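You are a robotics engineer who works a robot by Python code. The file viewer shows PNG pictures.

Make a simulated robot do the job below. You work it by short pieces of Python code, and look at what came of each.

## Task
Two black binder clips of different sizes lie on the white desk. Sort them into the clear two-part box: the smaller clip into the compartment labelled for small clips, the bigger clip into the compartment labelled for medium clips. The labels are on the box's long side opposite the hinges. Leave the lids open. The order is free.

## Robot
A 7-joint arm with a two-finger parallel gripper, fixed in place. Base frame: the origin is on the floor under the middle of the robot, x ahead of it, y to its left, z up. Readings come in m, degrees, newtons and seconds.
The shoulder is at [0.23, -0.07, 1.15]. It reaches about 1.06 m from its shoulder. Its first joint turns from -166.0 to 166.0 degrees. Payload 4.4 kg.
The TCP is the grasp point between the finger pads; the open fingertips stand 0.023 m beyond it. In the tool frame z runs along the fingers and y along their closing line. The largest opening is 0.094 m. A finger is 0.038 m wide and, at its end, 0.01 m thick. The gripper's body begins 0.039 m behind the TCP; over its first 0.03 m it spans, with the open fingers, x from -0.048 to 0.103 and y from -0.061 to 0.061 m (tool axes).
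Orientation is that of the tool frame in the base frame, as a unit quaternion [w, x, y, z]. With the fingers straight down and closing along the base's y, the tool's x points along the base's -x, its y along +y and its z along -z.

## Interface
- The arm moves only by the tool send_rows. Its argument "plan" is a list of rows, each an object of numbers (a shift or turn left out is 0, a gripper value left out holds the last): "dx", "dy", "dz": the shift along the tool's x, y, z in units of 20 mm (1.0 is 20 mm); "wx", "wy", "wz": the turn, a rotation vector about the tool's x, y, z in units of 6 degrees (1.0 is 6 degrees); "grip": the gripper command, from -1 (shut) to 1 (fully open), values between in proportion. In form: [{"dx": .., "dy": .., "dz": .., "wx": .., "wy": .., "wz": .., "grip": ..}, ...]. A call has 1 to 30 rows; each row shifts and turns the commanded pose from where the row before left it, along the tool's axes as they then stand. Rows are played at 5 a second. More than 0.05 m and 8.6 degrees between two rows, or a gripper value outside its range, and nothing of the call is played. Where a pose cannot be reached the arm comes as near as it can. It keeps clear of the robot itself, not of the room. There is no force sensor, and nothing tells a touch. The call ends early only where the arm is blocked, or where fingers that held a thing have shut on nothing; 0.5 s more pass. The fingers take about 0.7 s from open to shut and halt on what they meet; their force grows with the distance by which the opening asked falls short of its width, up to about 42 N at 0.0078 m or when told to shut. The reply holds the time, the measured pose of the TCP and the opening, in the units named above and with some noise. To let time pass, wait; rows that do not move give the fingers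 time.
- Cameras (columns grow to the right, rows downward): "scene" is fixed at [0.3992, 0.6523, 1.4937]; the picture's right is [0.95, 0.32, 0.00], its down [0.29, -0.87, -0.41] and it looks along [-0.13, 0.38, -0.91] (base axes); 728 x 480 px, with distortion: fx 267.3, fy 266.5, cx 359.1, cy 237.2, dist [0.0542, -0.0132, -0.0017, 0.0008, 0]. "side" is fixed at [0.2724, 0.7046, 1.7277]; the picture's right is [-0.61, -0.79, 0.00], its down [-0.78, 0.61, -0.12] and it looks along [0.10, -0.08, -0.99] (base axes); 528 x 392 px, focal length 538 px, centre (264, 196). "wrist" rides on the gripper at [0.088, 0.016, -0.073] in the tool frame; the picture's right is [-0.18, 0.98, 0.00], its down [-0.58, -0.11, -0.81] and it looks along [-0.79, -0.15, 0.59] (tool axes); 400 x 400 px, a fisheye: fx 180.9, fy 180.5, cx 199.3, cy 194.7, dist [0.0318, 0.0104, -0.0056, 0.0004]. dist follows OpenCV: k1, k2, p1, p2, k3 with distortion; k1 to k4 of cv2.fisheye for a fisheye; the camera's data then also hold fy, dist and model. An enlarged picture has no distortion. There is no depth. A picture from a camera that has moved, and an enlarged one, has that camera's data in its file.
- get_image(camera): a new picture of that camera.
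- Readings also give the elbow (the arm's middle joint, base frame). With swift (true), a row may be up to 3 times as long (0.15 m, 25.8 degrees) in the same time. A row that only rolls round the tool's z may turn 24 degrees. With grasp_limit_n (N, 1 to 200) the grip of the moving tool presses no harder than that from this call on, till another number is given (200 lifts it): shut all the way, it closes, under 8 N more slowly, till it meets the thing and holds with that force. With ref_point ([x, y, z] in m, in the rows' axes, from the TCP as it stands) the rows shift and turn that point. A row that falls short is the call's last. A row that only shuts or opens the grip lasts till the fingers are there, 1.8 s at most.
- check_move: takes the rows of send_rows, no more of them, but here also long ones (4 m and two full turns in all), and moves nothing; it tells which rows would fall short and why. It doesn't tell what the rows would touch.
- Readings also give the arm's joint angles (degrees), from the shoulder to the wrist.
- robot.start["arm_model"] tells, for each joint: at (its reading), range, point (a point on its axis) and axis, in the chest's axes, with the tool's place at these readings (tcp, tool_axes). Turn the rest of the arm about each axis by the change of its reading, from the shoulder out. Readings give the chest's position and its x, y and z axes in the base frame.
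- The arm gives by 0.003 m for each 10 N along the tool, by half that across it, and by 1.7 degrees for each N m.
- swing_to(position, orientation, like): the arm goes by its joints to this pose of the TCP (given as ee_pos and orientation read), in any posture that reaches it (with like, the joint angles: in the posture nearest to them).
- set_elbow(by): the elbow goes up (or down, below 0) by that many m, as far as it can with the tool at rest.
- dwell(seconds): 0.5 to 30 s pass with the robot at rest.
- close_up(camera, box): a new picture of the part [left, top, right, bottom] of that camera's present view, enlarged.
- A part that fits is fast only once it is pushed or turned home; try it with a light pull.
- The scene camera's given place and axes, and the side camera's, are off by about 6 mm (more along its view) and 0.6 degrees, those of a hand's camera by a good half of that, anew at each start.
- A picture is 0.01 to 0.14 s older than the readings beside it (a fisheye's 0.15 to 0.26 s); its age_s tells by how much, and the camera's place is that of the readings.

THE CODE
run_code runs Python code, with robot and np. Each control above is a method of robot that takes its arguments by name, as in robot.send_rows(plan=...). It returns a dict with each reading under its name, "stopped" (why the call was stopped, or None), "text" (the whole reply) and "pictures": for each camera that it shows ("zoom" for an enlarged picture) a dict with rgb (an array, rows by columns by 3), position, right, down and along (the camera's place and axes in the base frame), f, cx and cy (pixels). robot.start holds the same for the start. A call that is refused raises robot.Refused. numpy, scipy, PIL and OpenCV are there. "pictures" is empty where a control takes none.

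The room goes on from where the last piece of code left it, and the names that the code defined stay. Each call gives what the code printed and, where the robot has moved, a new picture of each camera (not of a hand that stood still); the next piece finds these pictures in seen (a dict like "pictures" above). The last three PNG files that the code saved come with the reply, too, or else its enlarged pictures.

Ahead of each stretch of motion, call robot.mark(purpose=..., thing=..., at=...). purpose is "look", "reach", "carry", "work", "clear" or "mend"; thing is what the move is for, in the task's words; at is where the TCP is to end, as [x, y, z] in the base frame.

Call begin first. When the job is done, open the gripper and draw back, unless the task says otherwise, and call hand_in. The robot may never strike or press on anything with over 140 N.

Request:
begin()

```text
The code runs in /workdir/runs/start0.
clock: 0.0
ee_pos: [0.0886, 0.5439, 1.0863]
orientation: [-0.001, 0.0, 1.0, -0.001]
gripper_width: 0.094
joint angles: [-78.3, 38.7, 35.0, 98.5, -27.2, 51.5, 124.7]
elbow: [0.2688, 0.2458, 1.4906]
chest position: [0.2315, 0.0005, 1.149]
chest axes: [[1.0, 0.0004, -0.0007], [-0.0004, 1.0, -0.0008], [0.0007, 0.0008, 1.0]]
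at 0 s; pictures: scene, wrist, side
```

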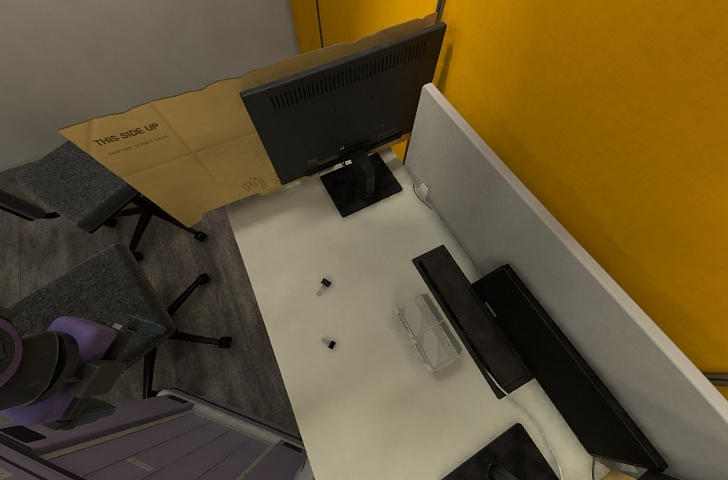

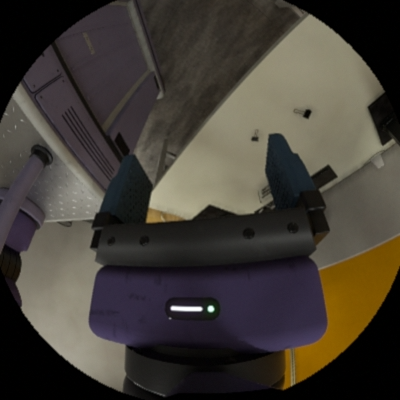

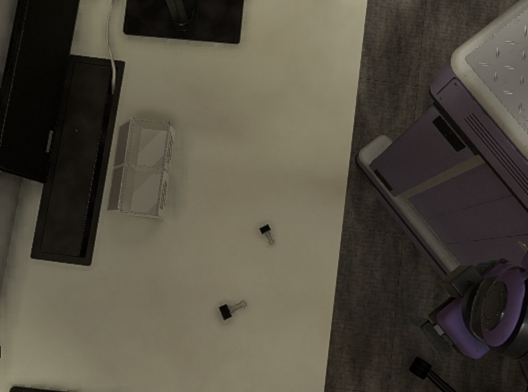

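```python
from PIL import Image
print(robot.start.keys())
print(robot.start['arm_model'])
for k,v in robot.start['pictures'].items():
    print(k,{a:b for a,b in v.items() if a!='rgb'})
r=robot.close_up(camera='side',box=[90,105,210,235])
z1=r['pictures']['zoom'];print({a:b for a,b in z1.items() if a!='rgb'},z1['rgb'].shape)
r=robot.close_up(camera='scene',box=[380,280,480,380])
z2=r['pictures']['zoom'];print({a:b for a,b in z2.items() if a!='rgb'},z2['rgb'].shape)
r=robot.close_up(camera='side',box=[200,215,310,330])
z3=r['pictures']['zoom'];print({a:b for a,b in z3.items() if a!='rgb'},z3['rgb'].shape)
```

```text
dict_keys(['stopped', 'text', 'clock', 'ee_pos', 'orientation', 'gripper_width', 'joint angles', 'elbow', 'chest position', 'chest axes', 'pictures', 'arm_model'])
{'at': [-78.32, 38.7, 34.98, 98.48, -27.24, 51.55, 124.69], 'range': [[-164.0, 164.0], [-84.0, 118.0], [-147.0, 147.0], [2.0, 147.0], [-164.0, 164.0], [-115.0, 115.0], [-172.0, 172.0]], 'point': [[-0.0007, -0.0708, -0.1596], [-0.0008, -0.0709, 0.0004], [0.0168, 0.0147, 0.1097], [0.0398, 0.2454, 0.3432], [-0.0166, 0.3606, 0.2901], [-0.1418, 0.5419, 0.1153], [-0.1418, 0.5419, 0.0453]], 'axis': [[0.0007, 0.0008, -1.0], [-0.9793, 0.2024, -0.0006], [0.126, 0.6117, 0.781], [-0.8932, -0.2725, 0.3576], [-0.4454, 0.6444, -0.6216], [-0.8221, -0.5694, -0.0012], [0.0007, 0.001, -1.0]], 'slides': [False, False, False, False, False, False, False], 'tcp': [-0.1417, 0.542, -0.0617], 'tool_axes': [[-1.0, -0.0003, -0.0007], [-0.0003, 1.0, 0.001], [0.0007, 0.001, -1.0]]}
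scene {'position': array([0.3992, 0.6523, 1.4937]), 'right': array([0.9469, 0.3216, 0.    ]), 'down': array([ 0.294 , -0.8656, -0.4053]), 'along': array([-0.1303,  0.3838, -0.9142]), 'f': 267.3, 'cx': 359.1, 'cy': 237.2, 'fy': 266.5, 'dist': array([ 0.0542, -0.0132, -0.0017,  0.0008,  0.    ]), 'model': 'radial', 'age_s': 0.109}
wrist {'position': array([0.0018, 0.5605, 1.1587]), 'right': array([ 1.828e-01,  9.831e-01, -5.000e-04]), 'down': array([ 0.5829, -0.108 ,  0.8053]), 'along': array([ 0.7918, -0.1475, -0.5928]), 'f': 180.9, 'cx': 199.3, 'cy': 194.7, 'fy': 180.5, 'dist': array([ 0.0318,  0.0104, -0.0056,  0.0004]), 'model': 'fisheye', 'age_s': 0.223}
side {'position': array([0.2724, 0.7046, 1.7277]), 'right': array([-0.6131, -0.79  ,  0.    ]), 'down': array([-0.784 ,  0.6084, -0.1229]), 'along': array([ 0.0971, -0.0754, -0.9924]), 'f': 538.5, 'cx': 264.0, 'cy': 196.0, 'age_s': 0.073}
{'position': array([0.2724, 0.7046, 1.7277]), 'right': array([-0.6131, -0.79  ,  0.    ]), 'down': array([-0.784 ,  0.6084, -0.1229]), 'along': array([ 0.0971, -0.0754, -0.9924]), 'f': 1623.8, 'cx': 607.8, 'cy': 274.4, 'age_s': 0.073} (392, 528, 3)
{'position': array([0.3992, 0.6523, 1.4937]), 'right': array([0.9469, 0.3216, 0.    ]), 'down': array([ 0.294 , -0.8656, -0.4053]), 'along': array([-0.1303,  0.3838, -0.9142]), 'f': 1292.9, 'cx': 25.3, 'cy': -205.7, 'age_s': 0.109} (479, 728, 3)
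{'position': array([0.2724, 0.7046, 1.7277]), 'right': array([-0.6131, -0.79  ,  0.    ]), 'down': array([-0.784 ,  0.6084, -0.1229]), 'along': array([ 0.0971, -0.0754, -0.9924]), 'f': 1835.6, 'cx': 294.7, 'cy': -64.8, 'age_s': 0.073} (392, 528, 3)
at 0 s; pictures: 002_zoom.png, 003_zoom.png, 004_zoom.png
```

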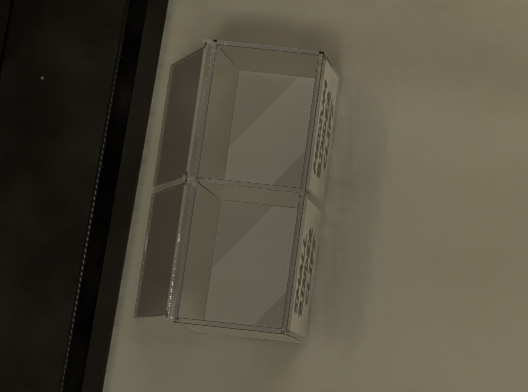

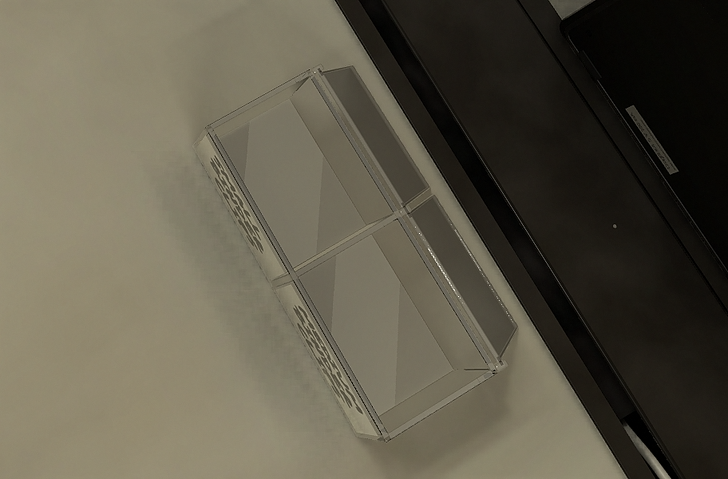

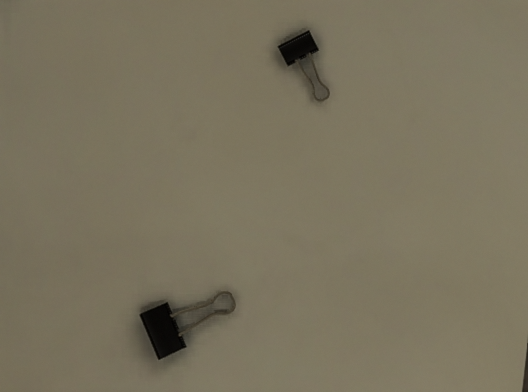

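```python
import cv2
def zoom(cam,box):
    return robot.close_up(camera=cam,box=box)['pictures']['zoom']
def enh(a,lo=None,hi=None):
    a=a.astype(float)
    lo=np.percentile(a,0.3) if lo is None else lo; hi=np.percentile(a,99.8) if hi is None else hi
    return np.clip((a-lo)/(hi-lo)*255,0,255).astype(np.uint8)
la=zoom('side',[130,112,210,172]); lb=zoom('side',[125,164,205,224])
lc=zoom('scene',[378,290,478,380])
def warp(p,src,size=(500,260)):
    M=cv2.getPerspectiveTransform(np.float32(src),np.float32([[0,0],[size[0],0],size,[0,size[1]]]))
    return cv2.warpPerspective(p['rgb'],M,size,flags=cv2.INTER_CUBIC)
Image.fromarray(np.hstack([enh(la['rgb']),enh(lb['rgb'])])).resize((1584,588)).save('a.png')
Image.fromarray(enh(lc['rgb'])).resize((1456,958)).save('b.png')
for p in (la,lb,lc):print(p['f'],p['cx'],p['cy'],p['rgb'].shape)
```

```text
3518.2 878.1 548.8 (392, 528, 3)
3518.2 910.8 209.1 (392, 528, 3)
1437.8 -2.0 -282.4 (479, 728, 3)
at 0 s; pictures: a.png, b.png
```

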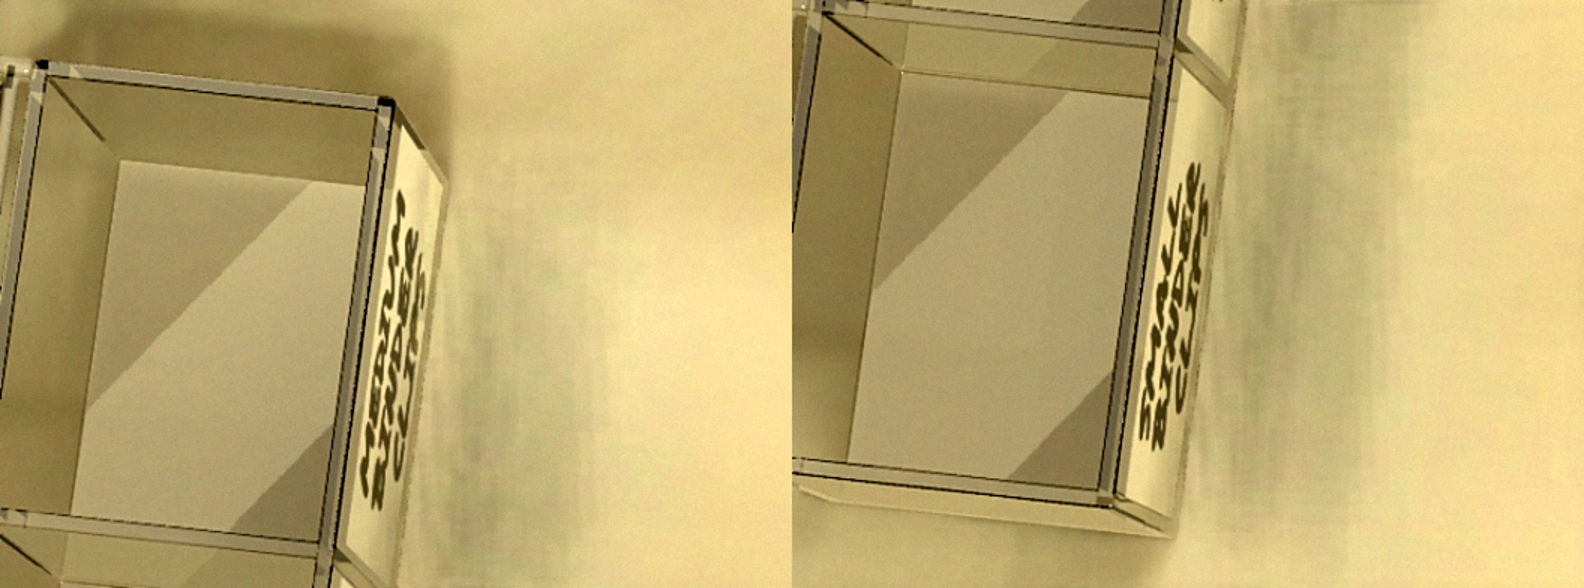

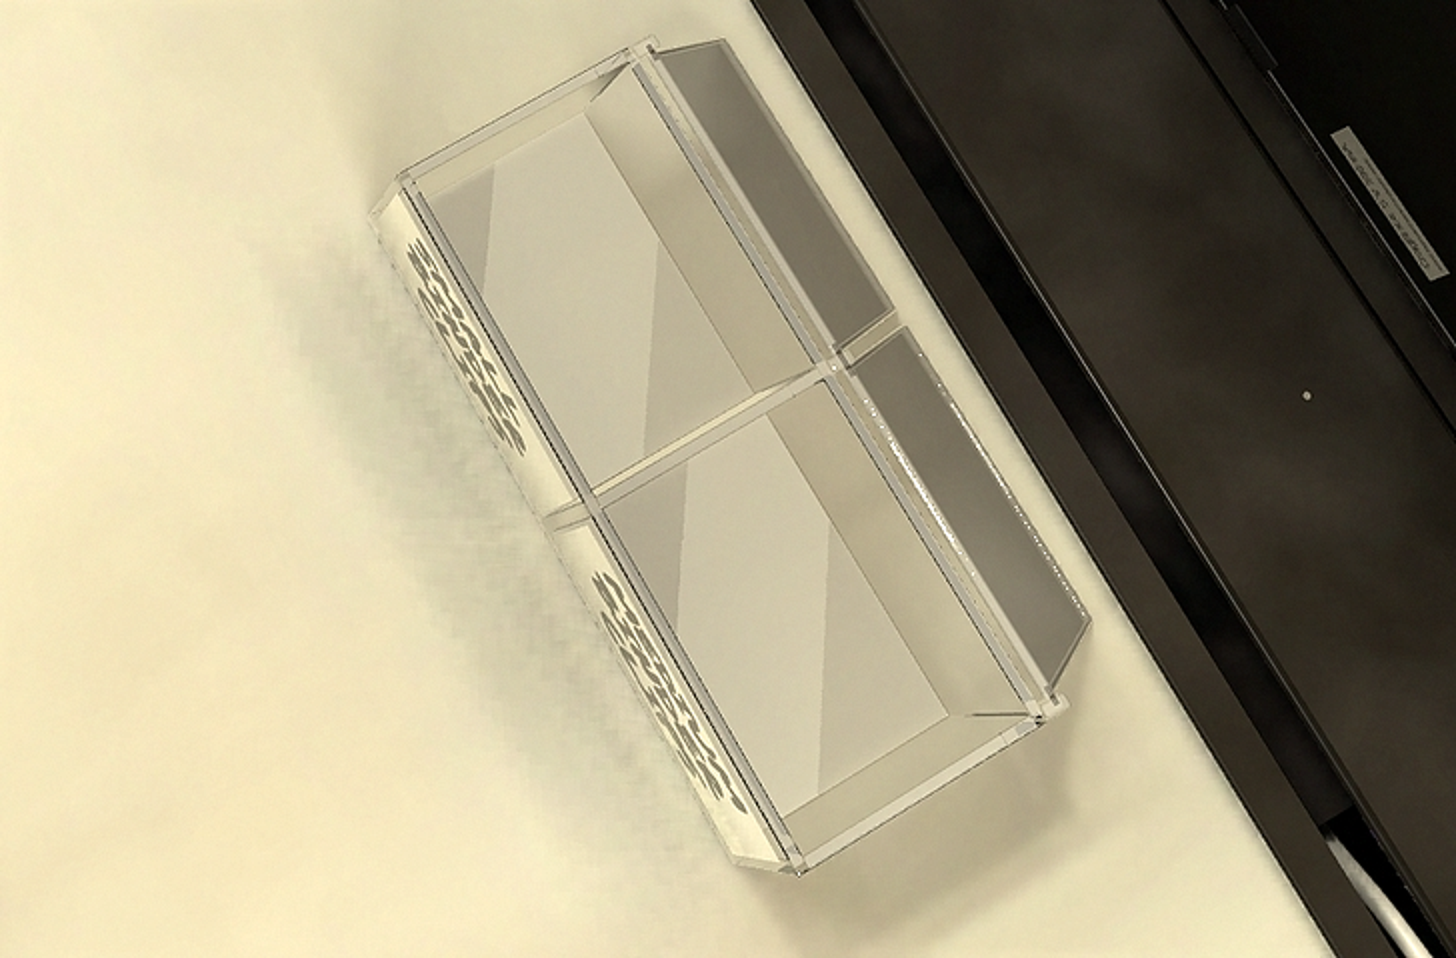

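```python
def ray(p,u,v):
    fx=p['f'];fy=p.get('fy',fx)
    m=p.get('model')
    if m=='fisheye':
        K=np.array([[fx,0,p['cx']],[0,fy,p['cy']],[0,0,1]])
        x,y=cv2.fisheye.undistortPoints(np.array([[[u,v]]],float),K,np.array(p['dist']))[0,0]
    elif m=='radial':
        K=np.array([[fx,0,p['cx']],[0,fy,p['cy']],[0,0,1]])
        x,y=cv2.undistortPoints(np.array([[[u,v]]],float),K,np.array(p['dist']))[0,0]
    else: x,y=(u-p['cx'])/fx,(v-p['cy'])/fy
    d=x*np.array(p['right'])+y*np.array(p['down'])+np.array(p['along'])
    return np.array(p['position']),d/np.linalg.norm(d)
def tri(*rs):
    A=np.zeros((3,3));b=np.zeros(3)
    for o,d in rs:
        M=np.eye(3)-np.outer(d,d);A+=M;b+=M@o
    x=np.linalg.solve(A,b)
    return x,[round(float(np.linalg.norm(np.cross(x-o,d))),4) for o,d in rs]
def onz(p,u,v,z):
    o,d=ray(p,u,v);return o+d*(z-o[2])/d[2]
def proj(p,X):
    X=np.atleast_2d(X)-np.array(p['position'])
    c=np.stack([X@p['right'],X@p['down'],X@p['along']],1)
    fx=p['f'];fy=p.get('fy',fx);K=np.array([[fx,0,p['cx']],[0,fy,p['cy']],[0,0,1]])
    m=p.get('model')
    if m=='fisheye':
        r=np.hypot(c[:,0],c[:,1]);th=np.arctan2(r,c[:,2]);k=p['dist']
        td=th*(1+k[0]*th**2+k[1]*th**4+k[2]*th**6+k[3]*th**8)
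        return np.stack([fx*td*c[:,0]/r+p['cx'],fy*td*c[:,1]/r+p['cy']],1)
    return cv2.projectPoints(c,np.zeros(3),np.zeros(3),K,np.array(p['dist']) if m else None)[0][:,0]
np.set_printoptions(precision=4,suppress=True)
pts={'medfrontTop':((la,388/1.5,102/1.5),(lc,800/2,872/2)),
'medbackTop':((la,42/1.5,65/1.5),(lc,1040/2,720/2)),
'midfrontTop':((la,326/1.5,550/1.5),(lc,592/2,503/2)),
'midfrontTop2':((lb,(1166-792)/1.5,42/1.5),(lc,592/2,503/2)),
'smallfrontTop':((lb,(1107-792)/1.5,499/1.5),(lc,404/2,178/2)),
'medbackfloor':((la,120/1.5,161/1.5),(lc,948/2,714/2)),
'medfrontBot':((la,449/1.5,180/1.5),(lc,733/2,864/2)),
'smallfrontBot':((lb,(1172-792)/1.5,537/1.5),(lc,368/2,217/2)),
}
for k,v in pts.items(): print(k,*tri(*[ray(*a) for a in v]))
cs_side=zoom('side',[246,220,286,250]); cm_side=zoom('side',[213,294,253,324])
cs_sc=zoom('scene',[308,328,350,356]); cm_sc=zoom('scene',[303,272,345,300])
for p in (cs_side,cm_side,cs_sc,cm_sc):print(p['f'],p['cx'],p['cy'],p['rgb'].shape)
Image.fromarray(np.hstack([enh(cs_side['rgb'],0),enh(cm_side['rgb'],0)])).save('a.png')
Image.fromarray(np.hstack([enh(cs_sc['rgb'],0),enh(cm_sc['rgb'],0)])).save('b.png')
cw=zoom('wrist',[240,85,320,165]);print({a:b for a,b in cw.items() if a!='rgb'},cw['rgb'].shape)
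Image.fromarray(enh(cw['rgb'],0)).resize((800,800)).save('c.png')
```

```text
medfrontTop [0.6006 0.6829 0.6985] [0.0016, 0.0016]
medbackTop [0.6463 0.7339 0.709 ] [0.0001, 0.0001]
midfrontTop [0.5241 0.7448 0.7415] [0.0017, 0.0017]
midfrontTop2 [0.5246 0.7452 0.739 ] [0.0018, 0.0018]
smallfrontTop [0.4591 0.8044 0.7494] [0.0022, 0.0022]
medbackfloor [0.6448 0.7349 0.6389] [0.0005, 0.0005]
medfrontBot [0.5987 0.6814 0.6374] [0.0017, 0.0017]
smallfrontBot [0.4582 0.8054 0.6797] [0.0027, 0.0027]
7036.5 237.9 -313.6 (392, 528, 3)
7036.5 669.1 -1280.5 (392, 528, 3)
4313.3 847.3 -1445.2 (479, 728, 3)
4313.3 929.1 -548.7 (479, 728, 3)
{'position': array([0.0018, 0.5605, 1.1587]), 'right': array([ 0.1828,  0.9831, -0.0005]), 'down': array([ 0.5829, -0.108 ,  0.8053]), 'along': array([ 0.7918, -0.1475, -0.5928]), 'f': 606.6, 'cx': -140.0, 'cy': 496.8, 'age_s': 0.223} (400, 400, 3)
at 0 s; pictures: a.png, b.png, c.png
```

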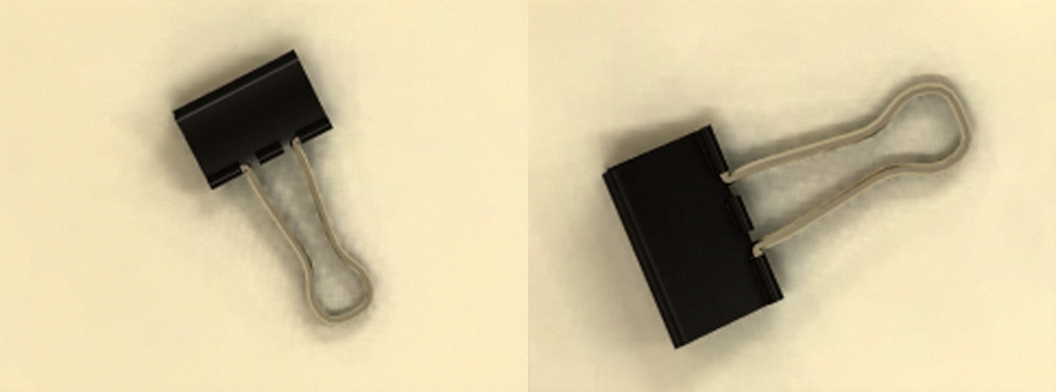

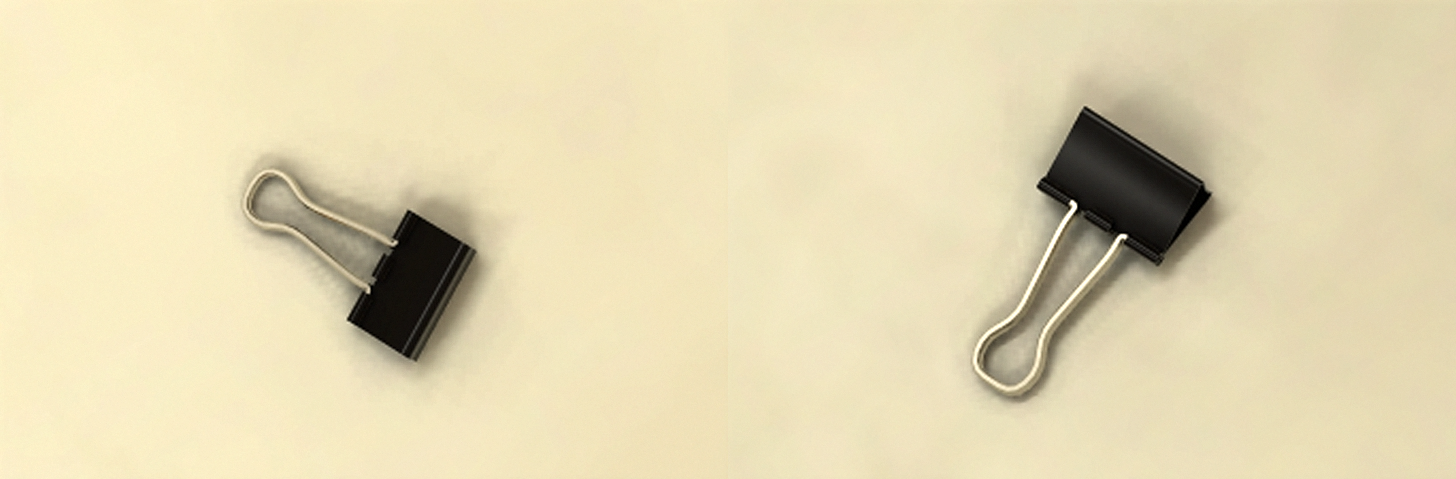

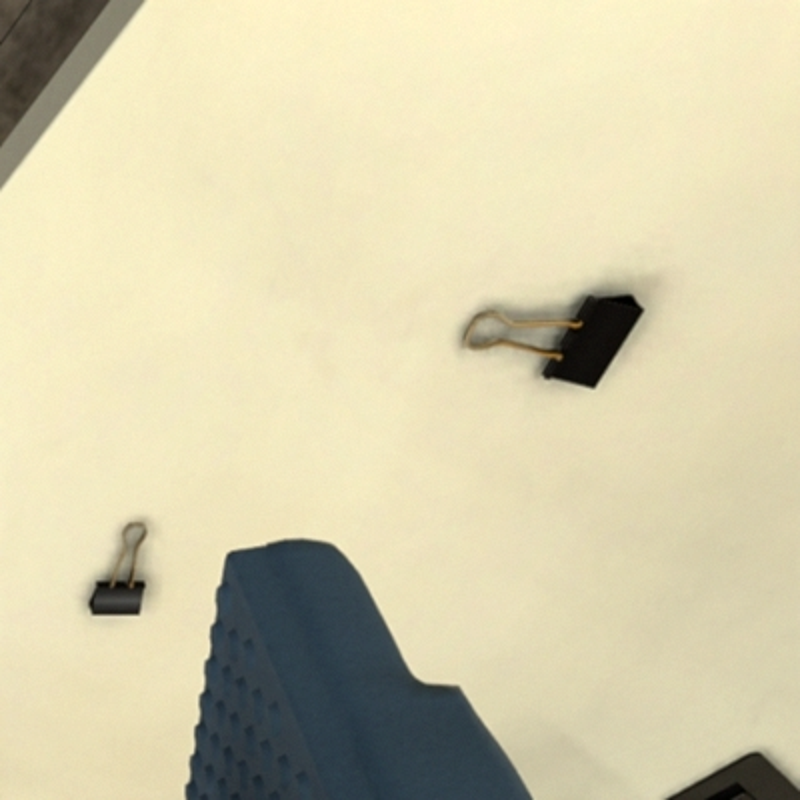

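```python
P={'sA':[(cs_side,246,167),(cs_sc,395,243),(cw,132/2,586/2)],
'sB':[(cs_side,296,141),(cs_sc,369,290),(cw,113/2,586/2)],
'sSpA':[(cs_side,176,119),(cs_sc,469,245),(cw,140/2,614/2)],
'sSpB':[(cs_side,297,57),(cs_sc,409,356),(cw,92/2,614/2)],
'sTip':[(cs_side,351,316),(cs_sc,251,182),(cw,136/2,522/2)],
'mA':[(cm_side,757-528,250),(cm_sc,1073-728,204),(cw,580/2,324/2)],
'mB':[(cm_side,727-528,178),(cm_sc,1123-728,237),(cw,560/2,357/2)],
'mSpA':[(cm_side,677-528,348),(cm_sc,1085-728,107),(cw,644/2,308/2)],
'mSpB':[(cm_side,603-528,175),(cm_sc,1204-728,182),(cw,594/2,388/2)],
'mTip':[(cm_side,961-528,111),(cm_sc,993-728,383),(cw,469/2,327/2)],
}
for k,v in P.items():
    rs=[ray(*a) for a in v]
    print(k,*tri(*rs),tri(rs[0],rs[2])[0],tri(rs[1],rs[2])[0],tri(rs[0],rs[1])[0])
w0=robot.get_image(camera='wrist')['pictures']['wrist']
Image.fromarray(enh(w0['rgb'],0)).resize((1200,1200),Image.BICUBIC).save('a.png')
cw2=zoom('wrist',[245,150,345,230])
Image.fromarray(enh(cw2['rgb'],0)).resize((800,800),Image.BICUBIC).save('b.png')
s0=robot.get_image(camera='scene')['pictures']['scene']
Image.fromarray(enh(s0['rgb'],0)).resize((1456,960),Image.BICUBIC).save('c.png')
```

```text
sA [0.317  0.666  0.7442] [0.0051, 0.0062, 0.0014] [0.3152 0.6687 0.7464] [0.3182 0.6637 0.7446] [0.3153 0.6647 0.6965]
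sB [0.3155 0.6582 0.7444] [0.0051, 0.0064, 0.0017] [0.3137 0.6611 0.7467] [0.3168 0.656  0.7448] [0.3139 0.6565 0.6969]
sSpA [0.3285 0.6695 0.7473] [0.0054, 0.0063, 0.0014] [0.3263 0.6722 0.7499] [0.33   0.6672 0.7476] [0.3273 0.6685 0.6936]
sSpB [0.3251 0.6508 0.747 ] [0.0056, 0.0062, 0.0012] [0.3228 0.6535 0.75  ] [0.3268 0.6486 0.7471] [0.3237 0.6487 0.6936]
sTip [0.2913 0.6667 0.7398] [0.0052, 0.0057, 0.001] [0.2901 0.6693 0.7412] [0.2922 0.6643 0.7407] [0.2887 0.666  0.7005]
mA [0.2402 0.8022 0.7446] [0.0052, 0.006, 0.0013] [0.2399 0.8054 0.7445] [0.2405 0.7987 0.7472] [0.2354 0.8074 0.7064]
mB [0.2506 0.7996 0.7446] [0.0052, 0.0061, 0.0013] [0.2502 0.8027 0.7448] [0.251  0.7962 0.747 ] [0.246  0.8049 0.7041]
mSpA [0.2365 0.8185 0.7482] [0.0051, 0.006, 0.0013] [0.2363 0.8218 0.748 ] [0.2368 0.8148 0.7509] [0.2316 0.8242 0.7108]
mSpB [0.2613 0.8124 0.7488] [0.0052, 0.0059, 0.0012] [0.261  0.8155 0.749 ] [0.2617 0.8089 0.7512] [0.2572 0.8184 0.7082]
mTip [0.2377 0.7692 0.7393] [0.0051, 0.006, 0.0013] [0.2373 0.7723 0.7394] [0.2381 0.766  0.7417] [0.233  0.7726 0.7025]
at 0 s; pictures: a.png, b.png, c.png
```

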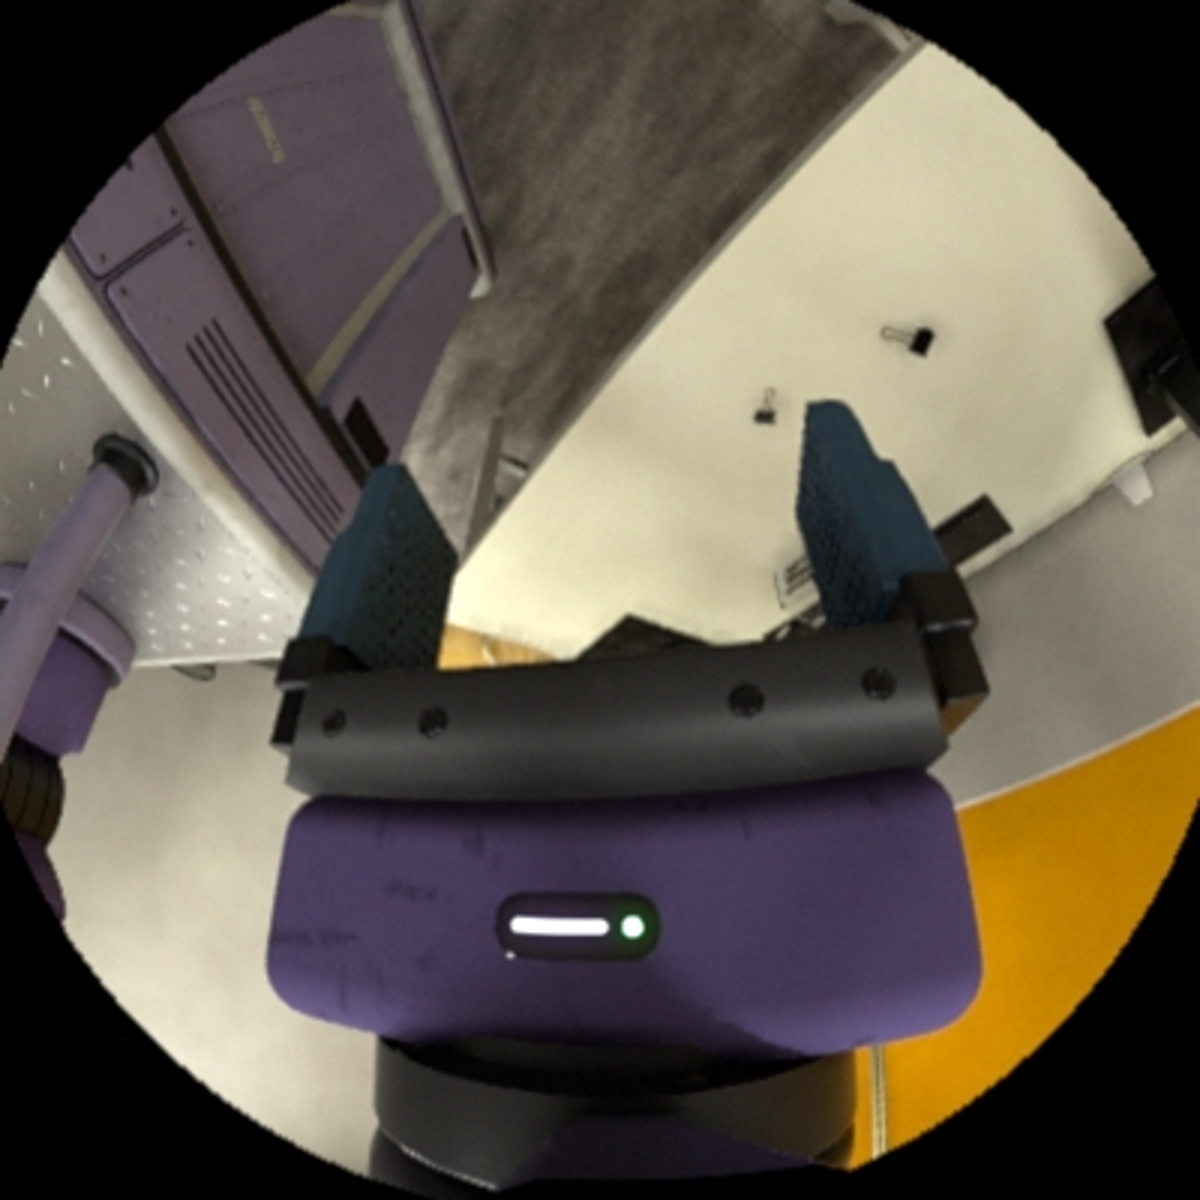

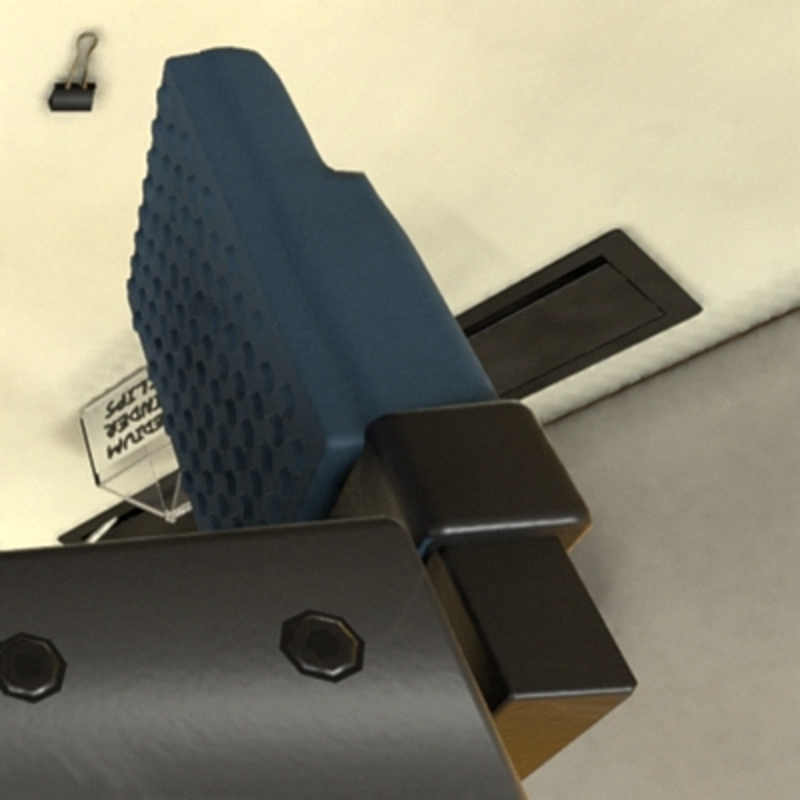

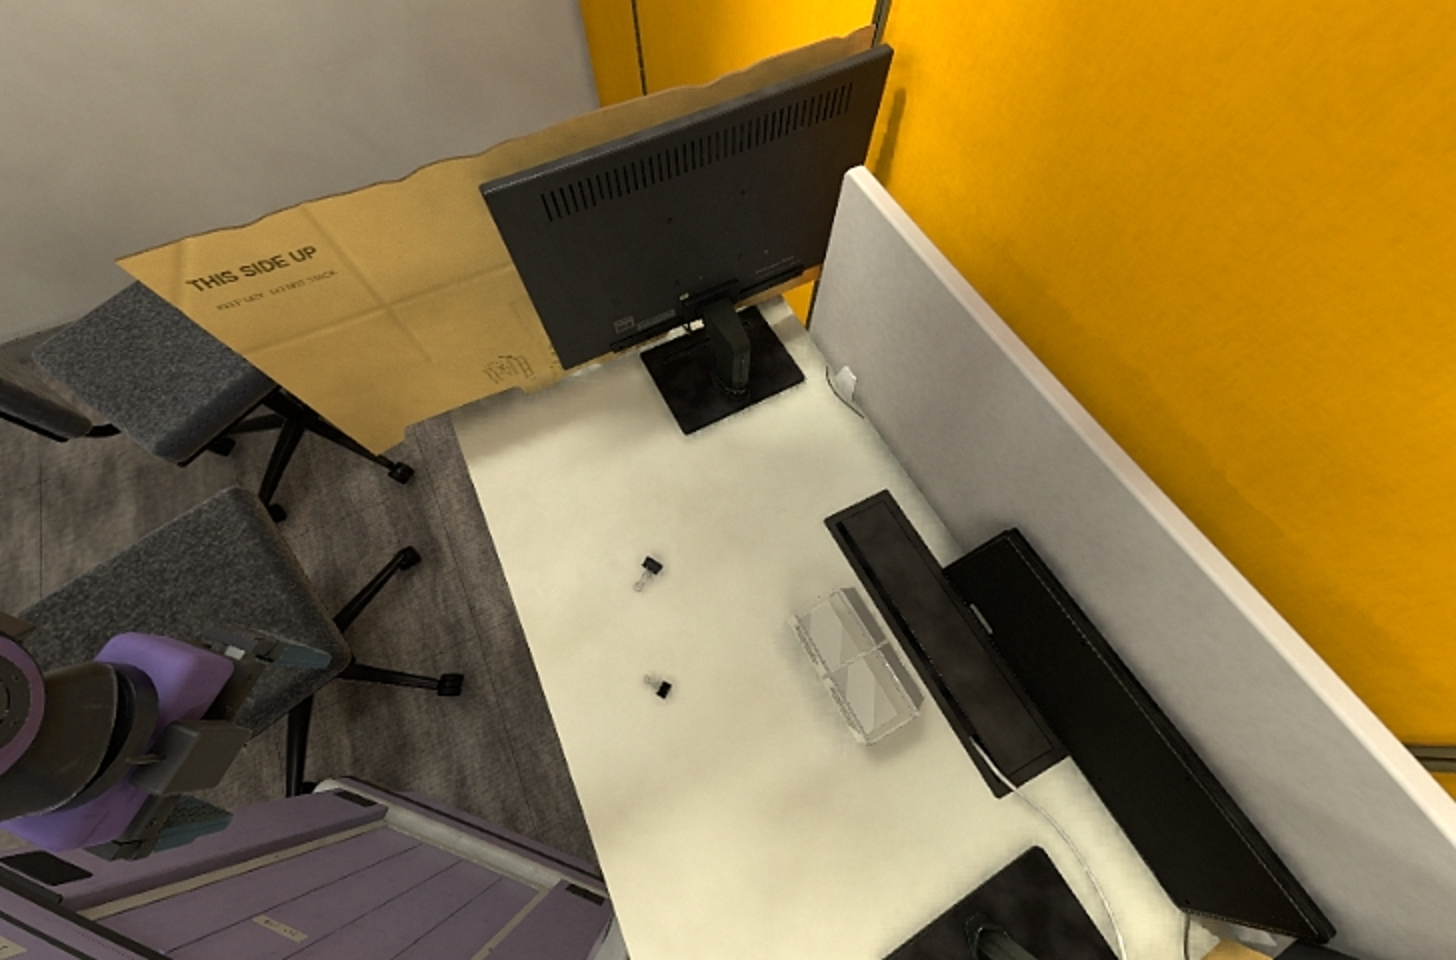

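```python
ta=zoom('side',[20,225,110,292]); tb=zoom('side',[55,30,145,97])
tc=zoom('scene',[400,235,470,281]); td=zoom('scene',[480,365,570,430])
Image.fromarray(np.hstack([enh(ta['rgb'],0),enh(tb['rgb'],0)])).save('a.png')
Image.fromarray(np.hstack([enh(tc['rgb'],0),enh(td['rgb'],0)])).save('b.png')
te=zoom('wrist',[240,175,290,225])
Image.fromarray(enh(te['rgb'],0)).resize((800,800),Image.BICUBIC).save('c.png')
```

```text
at 0 s; pictures: a.png, b.png, c.png
```

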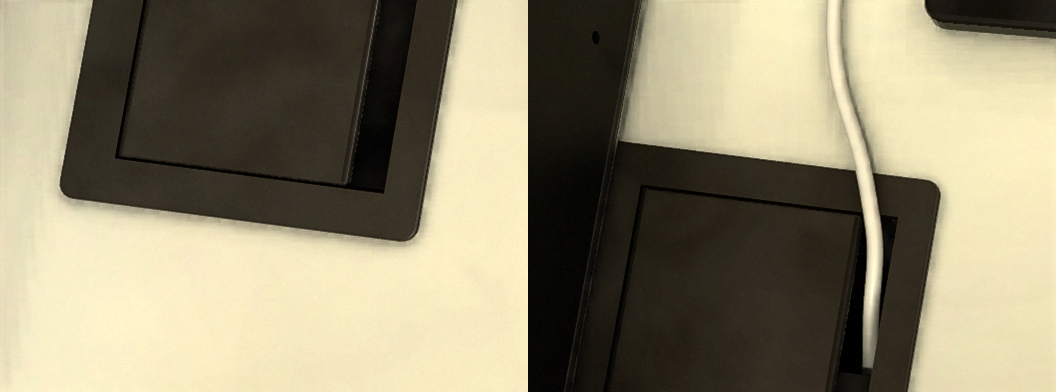

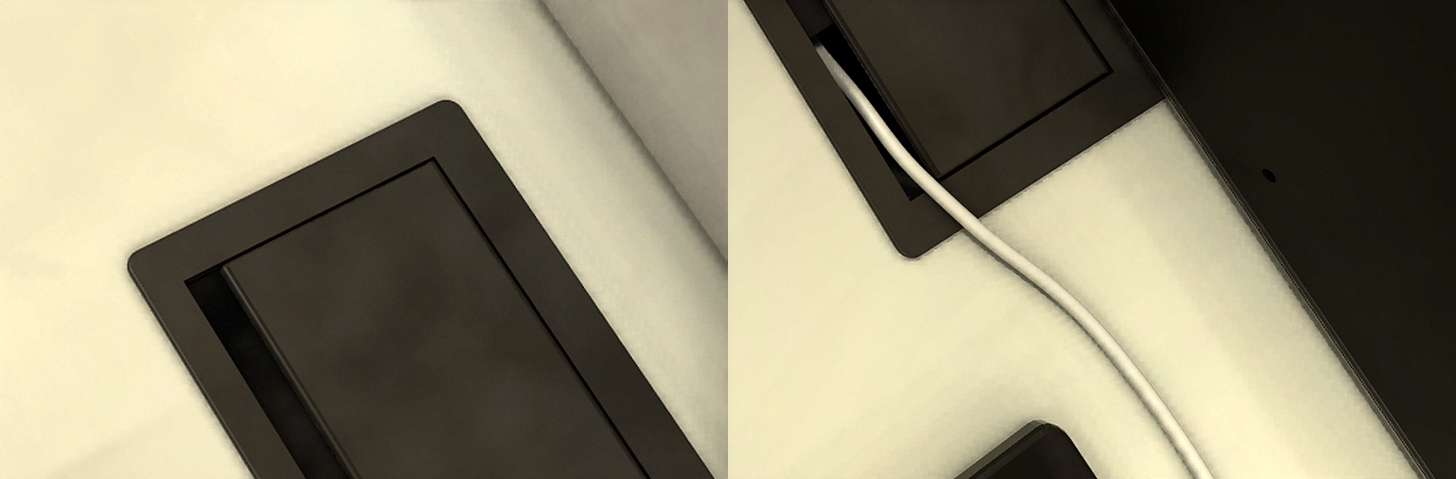

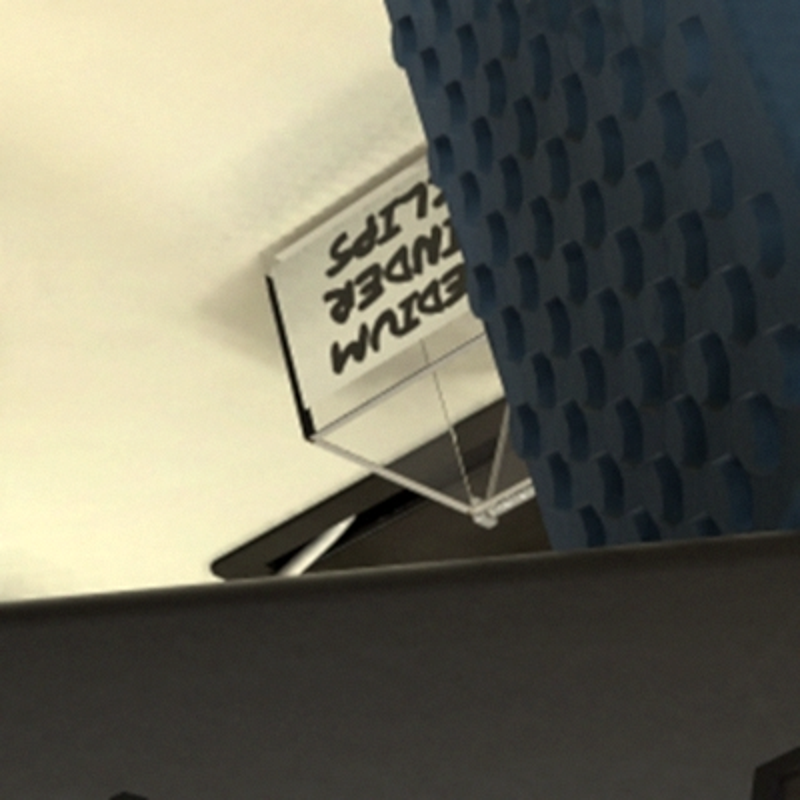

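```python
from scipy.optimize import least_squares
from scipy.spatial.transform import Rotation as Rot
def camname(p):
    if np.allclose(p['position'],[0.3992,0.6523,1.4937],atol=1e-3):return 'scene'
    if np.allclose(p['position'],[0.2724,0.7046,1.7277],atol=1e-3):return 'side'
    return 'wrist'
def corr(p,x):
    i={'scene':0,'side':1,'wrist':2}[camname(p)]*6
    R=np.stack([p['right'],p['down'],p['along']],1)
    q=dict(p);q['position']=np.array(p['position'])+R@x[i:i+3]
    R2=R@Rot.from_rotvec(x[i+3:i+6]).as_matrix()
    q['right'],q['down'],q['along']=R2.T
    return q
Q=dict(P)
Q['t1']=[(ta,384,193),(tc,184,281),(cw2,602/2,255/2)]
Q['t2']=[(ta,115,158),(tc,434,156),(cw2,666/2,315/2)]
Q['t3']=[(tb,897-528,217),(td,911-728,200),(te,268/2,564/2)]
Q['t4']=[(tb,641-528,185),(td,1113-728,72)]
Q['medfrontTop']=list(pts['medfrontTop'])+[(te,311/2,437/2)]
Q['medbackTop']=list(pts['medbackTop'])+[(te,478/2,514/2)]
Q['medfrontBot']=list(pts['medfrontBot'])+[(te,262/2,254/2)]
for k in ['midfrontTop','smallfrontTop','smallfrontBot','medbackfloor']:Q[k]=list(pts[k])
Q['smallbackTop']=[(z1,175,320),(lc,632/2,52/2)]
Q['lidS']=[(z1,135,317),(lc,724/2,39/2)]
Q['lidM']=[(z1,171,66),(lc,1092/2,622/2)]
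def BA(Q,same=[('t1','t2'),('t1','t3'),('t1','t4'),('medfrontTop','smallfrontTop'),('medfrontTop','medbackTop')]):
    keys=list(Q)
    X0=np.array([tri(*[ray(*a) for a in Q[k]])[0] for k in keys])
    sig=np.array(([.004,.004,.007]+[np.radians(.4)]*3)*2+[.002,.002,.003]+[np.radians(.25)]*3)
    def f(x):
        X=x[18:].reshape(-1,3);r=list(x[:18]/sig)
        for k,Xk in zip(keys,X):
            for p,u,v in Q[k]:
                o,d=ray(corr(p,x),u,v)
                r+=list(np.cross(Xk-o,d)/0.0006)
        for a,b in same:r.append((X[keys.index(a),2]-X[keys.index(b),2])/0.0007)
        return np.array(r)
    s=least_squares(f,np.r_[np.zeros(18),X0.ravel()],x_scale=0.01)
    C=np.linalg.inv(s.jac.T@s.jac);sd=np.sqrt(np.diag(C))
    print('cost',s.cost);print(s.x[:18].reshape(3,6)/sig.reshape(3,6))
    X=dict(zip(keys,s.x[18:].reshape(-1,3)))
    for k,e in zip(keys,sd[18:].reshape(-1,3)):print(k,X[k],e)
    return s.x[:18],X
cx_,X=BA(Q)
```

```text
cost 8.789596826521795
[[ 0.2503 -0.3534  0.574   0.5388 -0.1383  0.2259]
 [ 0.0258 -0.1266  0.3424  0.7131  0.2265 -1.0653]
 [-0.2144  0.1004 -0.2192 -0.2834 -0.6867  0.2695]]
sA [0.3176 0.6655 0.7454] [0.0034 0.0025 0.0054]
sB [0.3162 0.6578 0.7456] [0.0034 0.0025 0.0054]
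sSpA [0.329  0.6691 0.7486] [0.0035 0.0025 0.0053]
sSpB [0.3258 0.6504 0.7482] [0.0035 0.0025 0.0053]
sTip [0.292  0.6663 0.7411] [0.0033 0.0025 0.0054]
mA [0.2408 0.8009 0.747 ] [0.0031 0.003  0.0055]
mB [0.2512 0.7983 0.7469] [0.0032 0.003  0.0055]
mSpA [0.2371 0.817  0.7507] [0.0031 0.0031 0.0054]
mSpB [0.2619 0.811  0.7512] [0.0032 0.0031 0.0054]
mTip [0.2384 0.7681 0.7415] [0.0031 0.0029 0.0055]
t1 [0.4776 0.9497 0.7466] [0.0047 0.0043 0.006 ]
t2 [0.5369 1.0092 0.7467] [0.0053 0.0049 0.0061]
t3 [0.7345 0.6956 0.7465] [0.007  0.0032 0.0061]
t4 [0.7934 0.755  0.7466] [0.0076 0.0036 0.0061]
medfrontTop [0.5702 0.6828 0.8039] [0.0051 0.0028 0.0051]
medbackTop [0.6134 0.7288 0.8045] [0.0055 0.003  0.0052]
medfrontBot [0.5703 0.6817 0.7437] [0.0053 0.0029 0.0057]
midfrontTop [0.509  0.7395 0.8126] [0.0048 0.0029 0.0086]
smallfrontTop [0.4516 0.7962 0.8039] [0.0042 0.0031 0.0052]
smallfrontBot [0.4502 0.7966 0.743 ] [0.0044 0.0033 0.0081]
medbackfloor [0.6109 0.7291 0.7457] [0.0064 0.0032 0.0111]
smallbackTop [0.495  0.842  0.8041] [0.0047 0.0036 0.0075]
lidS [0.5249 0.8686 0.7465] [0.0051 0.0039 0.0081]
lidM [0.6434 0.7617 0.7339] [0.0068 0.0035 0.0111]
at 0 s; pictures: none, as the robot has not moved
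```

```python
def q2R(q):return Rot.from_quat([q[1],q[2],q[3],q[0]]).as_matrix()
def R2q(R):
    q=Rot.from_matrix(R).as_quat();return [q[3],q[0],q[1],q[2]]
fr=zoom('wrist',[250,120,340,215]); fl=zoom('wrist',[85,145,165,230])
fs=zoom('scene',[30,290,200,440])
Image.fromarray(np.hstack([enh(fl['rgb'],0,150),enh(fr['rgb'],0,150)])).resize((1600,800),Image.BICUBIC).save('a.png')
Image.fromarray(enh(fs['rgb'],0)).resize((1456,958),Image.BICUBIC).save('b.png')
r=robot.get_image(camera='wrist');print(r['text'])
p0=np.array(robot.start['ee_pos']);R0=q2R(robot.start['orientation'])
print(R0.T@(w0['position']-p0),[R0.T@w0[k] for k in ('right','down','along')])
for y,p in ((-.047,fl),(.047,fr)):
    for x,z in ((.019,.023),(-.019,.023),(.019,-.039),(0.019,0)):
        print(x,y,z,proj(p,p0+R0@np.array([x,y,z]))*2+[800*(y>0),0])
```

```text
taken
[ 0.0869  0.0165 -0.0723] [array([-0.1828,  0.9831, -0.0018]), array([-0.5813, -0.1096, -0.8062]), array([-0.793 , -0.1463,  0.5915])]
0.019 -0.047 0.023 [[466.1949  98.5042]]
-0.019 -0.047 0.023 [[657.4621 388.9192]]
0.019 -0.047 -0.039 [[196.8081 815.9639]]
0.019 -0.047 0 [[388.0291 306.6836]]
0.019 0.047 0.023 [[921.3855 200.9195]]
-0.019 0.047 0.023 [[880.4414 471.3135]]
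0.019 0.047 -0.039 [[1154.7337  767.8064]]
0.019 0.047 0 [[986.28   358.5717]]
at 0 s; pictures: a.png, b.png
```

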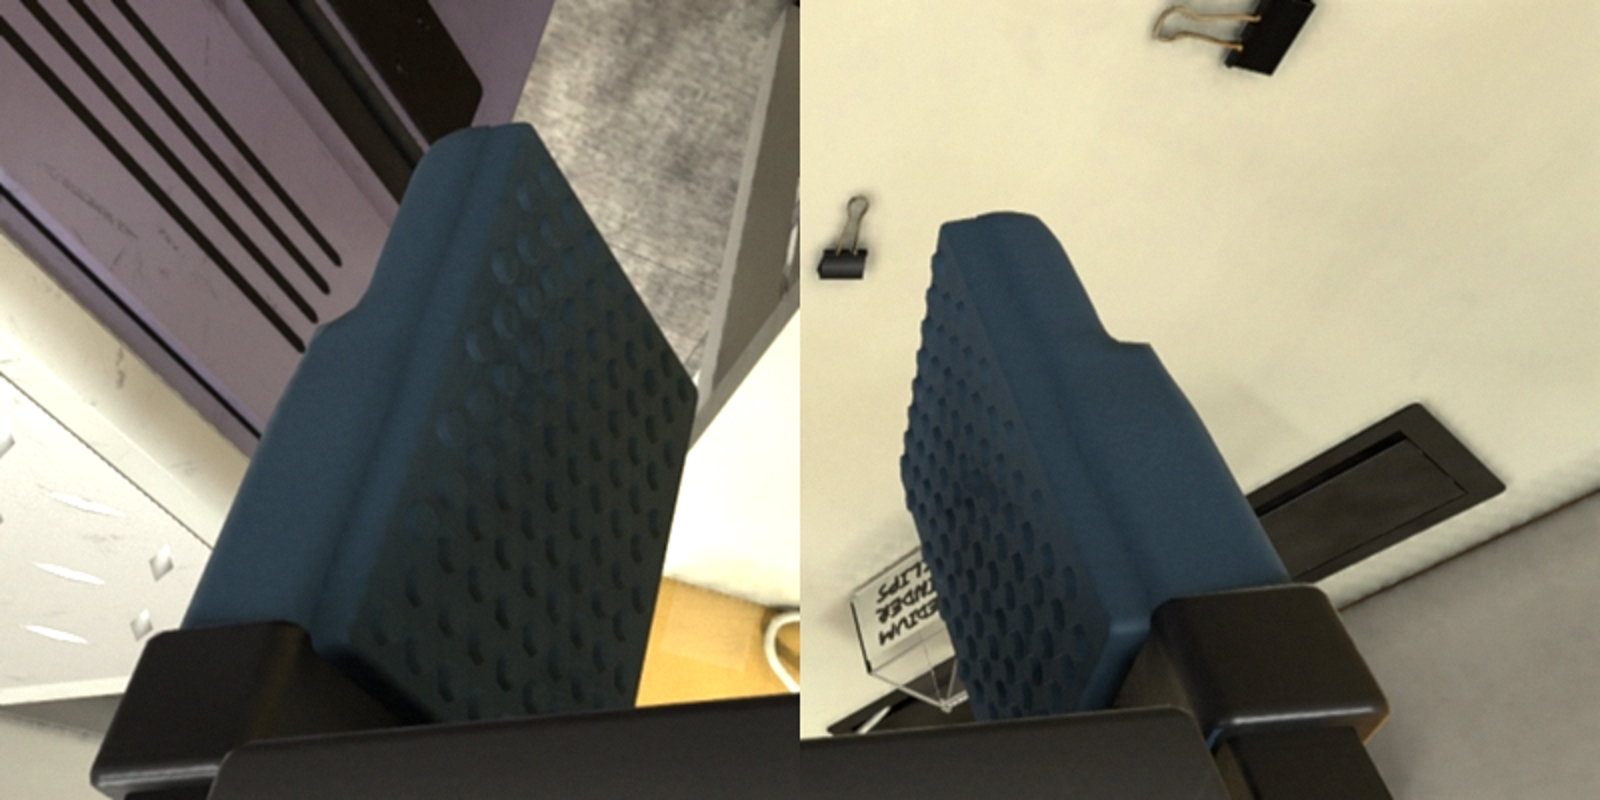

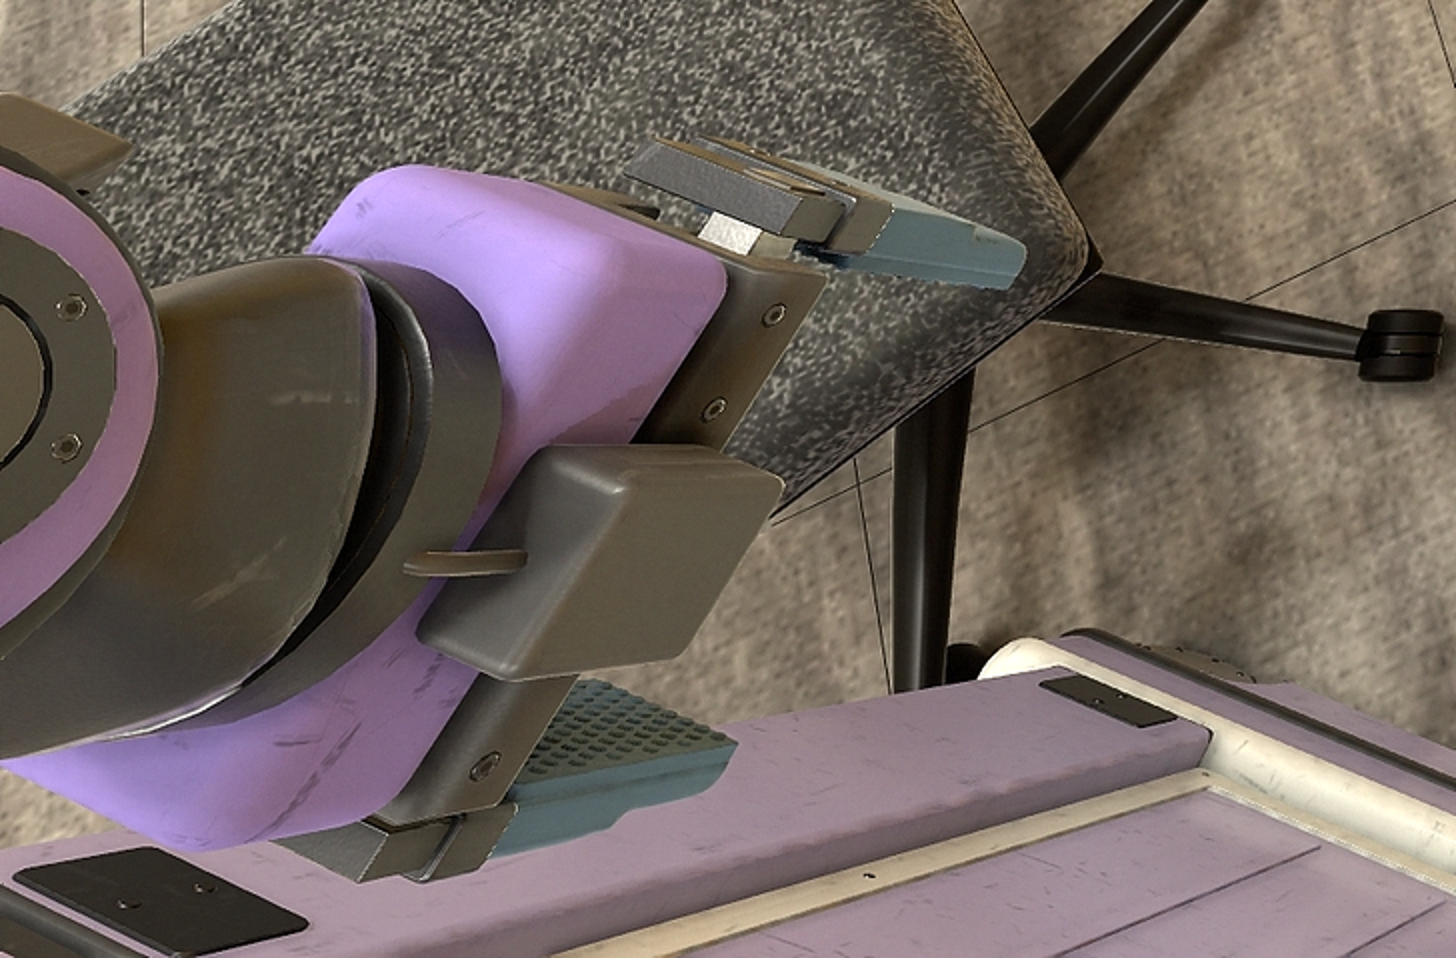

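```python
def toolray(p,u,v,pp=p0,RR=R0):
    o,d=ray(p,u,v);return RR.T@(o-pp),RR.T@d
def hit(od,ax,val):
    o,d=od;return o+d*(val-o[ax])/d[ax]
for n,p,u,v in [('Lnear',fl,528,123),('Lfar',fl,698,390),('Rnear',fr,143,224),('Rfar',fr,101,465)]:
    print(n,hit(toolray(p,u/2,v/2),2,.023),hit(toolray(corr(p,cx_),u/2,v/2),2,.023))
for n,p,u,v in [('Lout',fl,425,153),('Lstep0',fl,362,303),('Lstep',fl,318,327),('Lbase',fl,182,627),('Lpad',fl,350,660),('Lblk',fl,92,775),('Rout',fr,252,232),('Rstep0',fr,308,335),('Rstep',fr,348,343),('Rbase',fr,490,583),('Rpad',fr,312,630),('Rblk',fr,588,710)]:
    print(n,hit(toolray(p,u/2,v/2),0,.017))
am=robot.start['arm_model'];cp=np.array(robot.start['chest position']);CA=np.array(robot.start['chest axes']).T
def fk(q):
    R=np.eye(3);t=np.zeros(3);pts=[]
    for i in range(7):
        a=np.array(am['axis'][i]);a/=np.linalg.norm(a);c=np.array(am['point'][i])
        pts.append(cp+CA@(R@c+t))
        Ri=Rot.from_rotvec(a*np.radians(q[i]-am['at'][i])).as_matrix()
        t=R@(c-Ri@c)+t;R=R@Ri
    return cp+CA@(R@np.array(am['tcp'])+t),CA@R@np.array(am['tool_axes']).T,np.array(pts)
for e in (2,5,10,15,20,25,30,35,40,45,50,60):
    q=list(am['at']);q[3]=e;_,_,pp=fk(q);print(e,np.linalg.norm(pp[5]-pp[1]))
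print(fk(am['at']))
```

```text
Lnear [ 0.0157 -0.0433  0.023 ] [ 0.0157 -0.0444  0.023 ]
Lfar [-0.02  -0.043  0.023] [-0.0202 -0.0442  0.023 ]
Rnear [0.016  0.0494 0.023 ] [0.0158 0.049  0.023 ]
Rfar [-0.0183  0.0494  0.023 ] [-0.0188  0.0488  0.023 ]
Lout [ 0.017  -0.0508  0.0194]
Lstep0 [ 0.017  -0.0512  0.0029]
Lstep [ 0.017  -0.0542  0.001 ]
Lbase [ 0.017  -0.0552 -0.0247]
Lpad [ 0.017  -0.0421 -0.0284]
Lblk [ 0.017  -0.0572 -0.0347]
Rout [0.017  0.0579 0.0179]
Rstep0 [0.017  0.0581 0.0029]
Rstep [0.017  0.0607 0.0013]
Rbase [ 0.017   0.0613 -0.0247]
Rpad [ 0.017   0.0488 -0.0271]
Rblk [ 0.017   0.0629 -0.0353]
2 0.8812548991752428
5 0.8827468983533329
10 0.8838935815603024
15 0.8833636548538107
20 0.8811581378358857
25 0.8772812737785738
30 0.8717405224887462
35 0.8645465478105625
40 0.8557131998626275
45 0.8452574921553887
50 0.8331995737907325
60 0.8043731804720616
(array([0.0895, 0.5424, 1.087 ]), array([[-1.    , -0.0007, -0.    ],
       [-0.0007,  1.    ,  0.0002],
       [ 0.    ,  0.0002, -1.    ]]), array([[ 0.2307, -0.0704,  0.9895],
       [ 0.2307, -0.0704,  1.1495],
       [ 0.2484,  0.0153,  1.2587],
       [ 0.2714,  0.2462,  1.492 ],
       [ 0.215 ,  0.3613,  1.4388],
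       [ 0.0896,  0.5424,  1.264 ],
       [ 0.0895,  0.5424,  1.194 ]]))
at 0 s; pictures: none, as the robot has not moved
```

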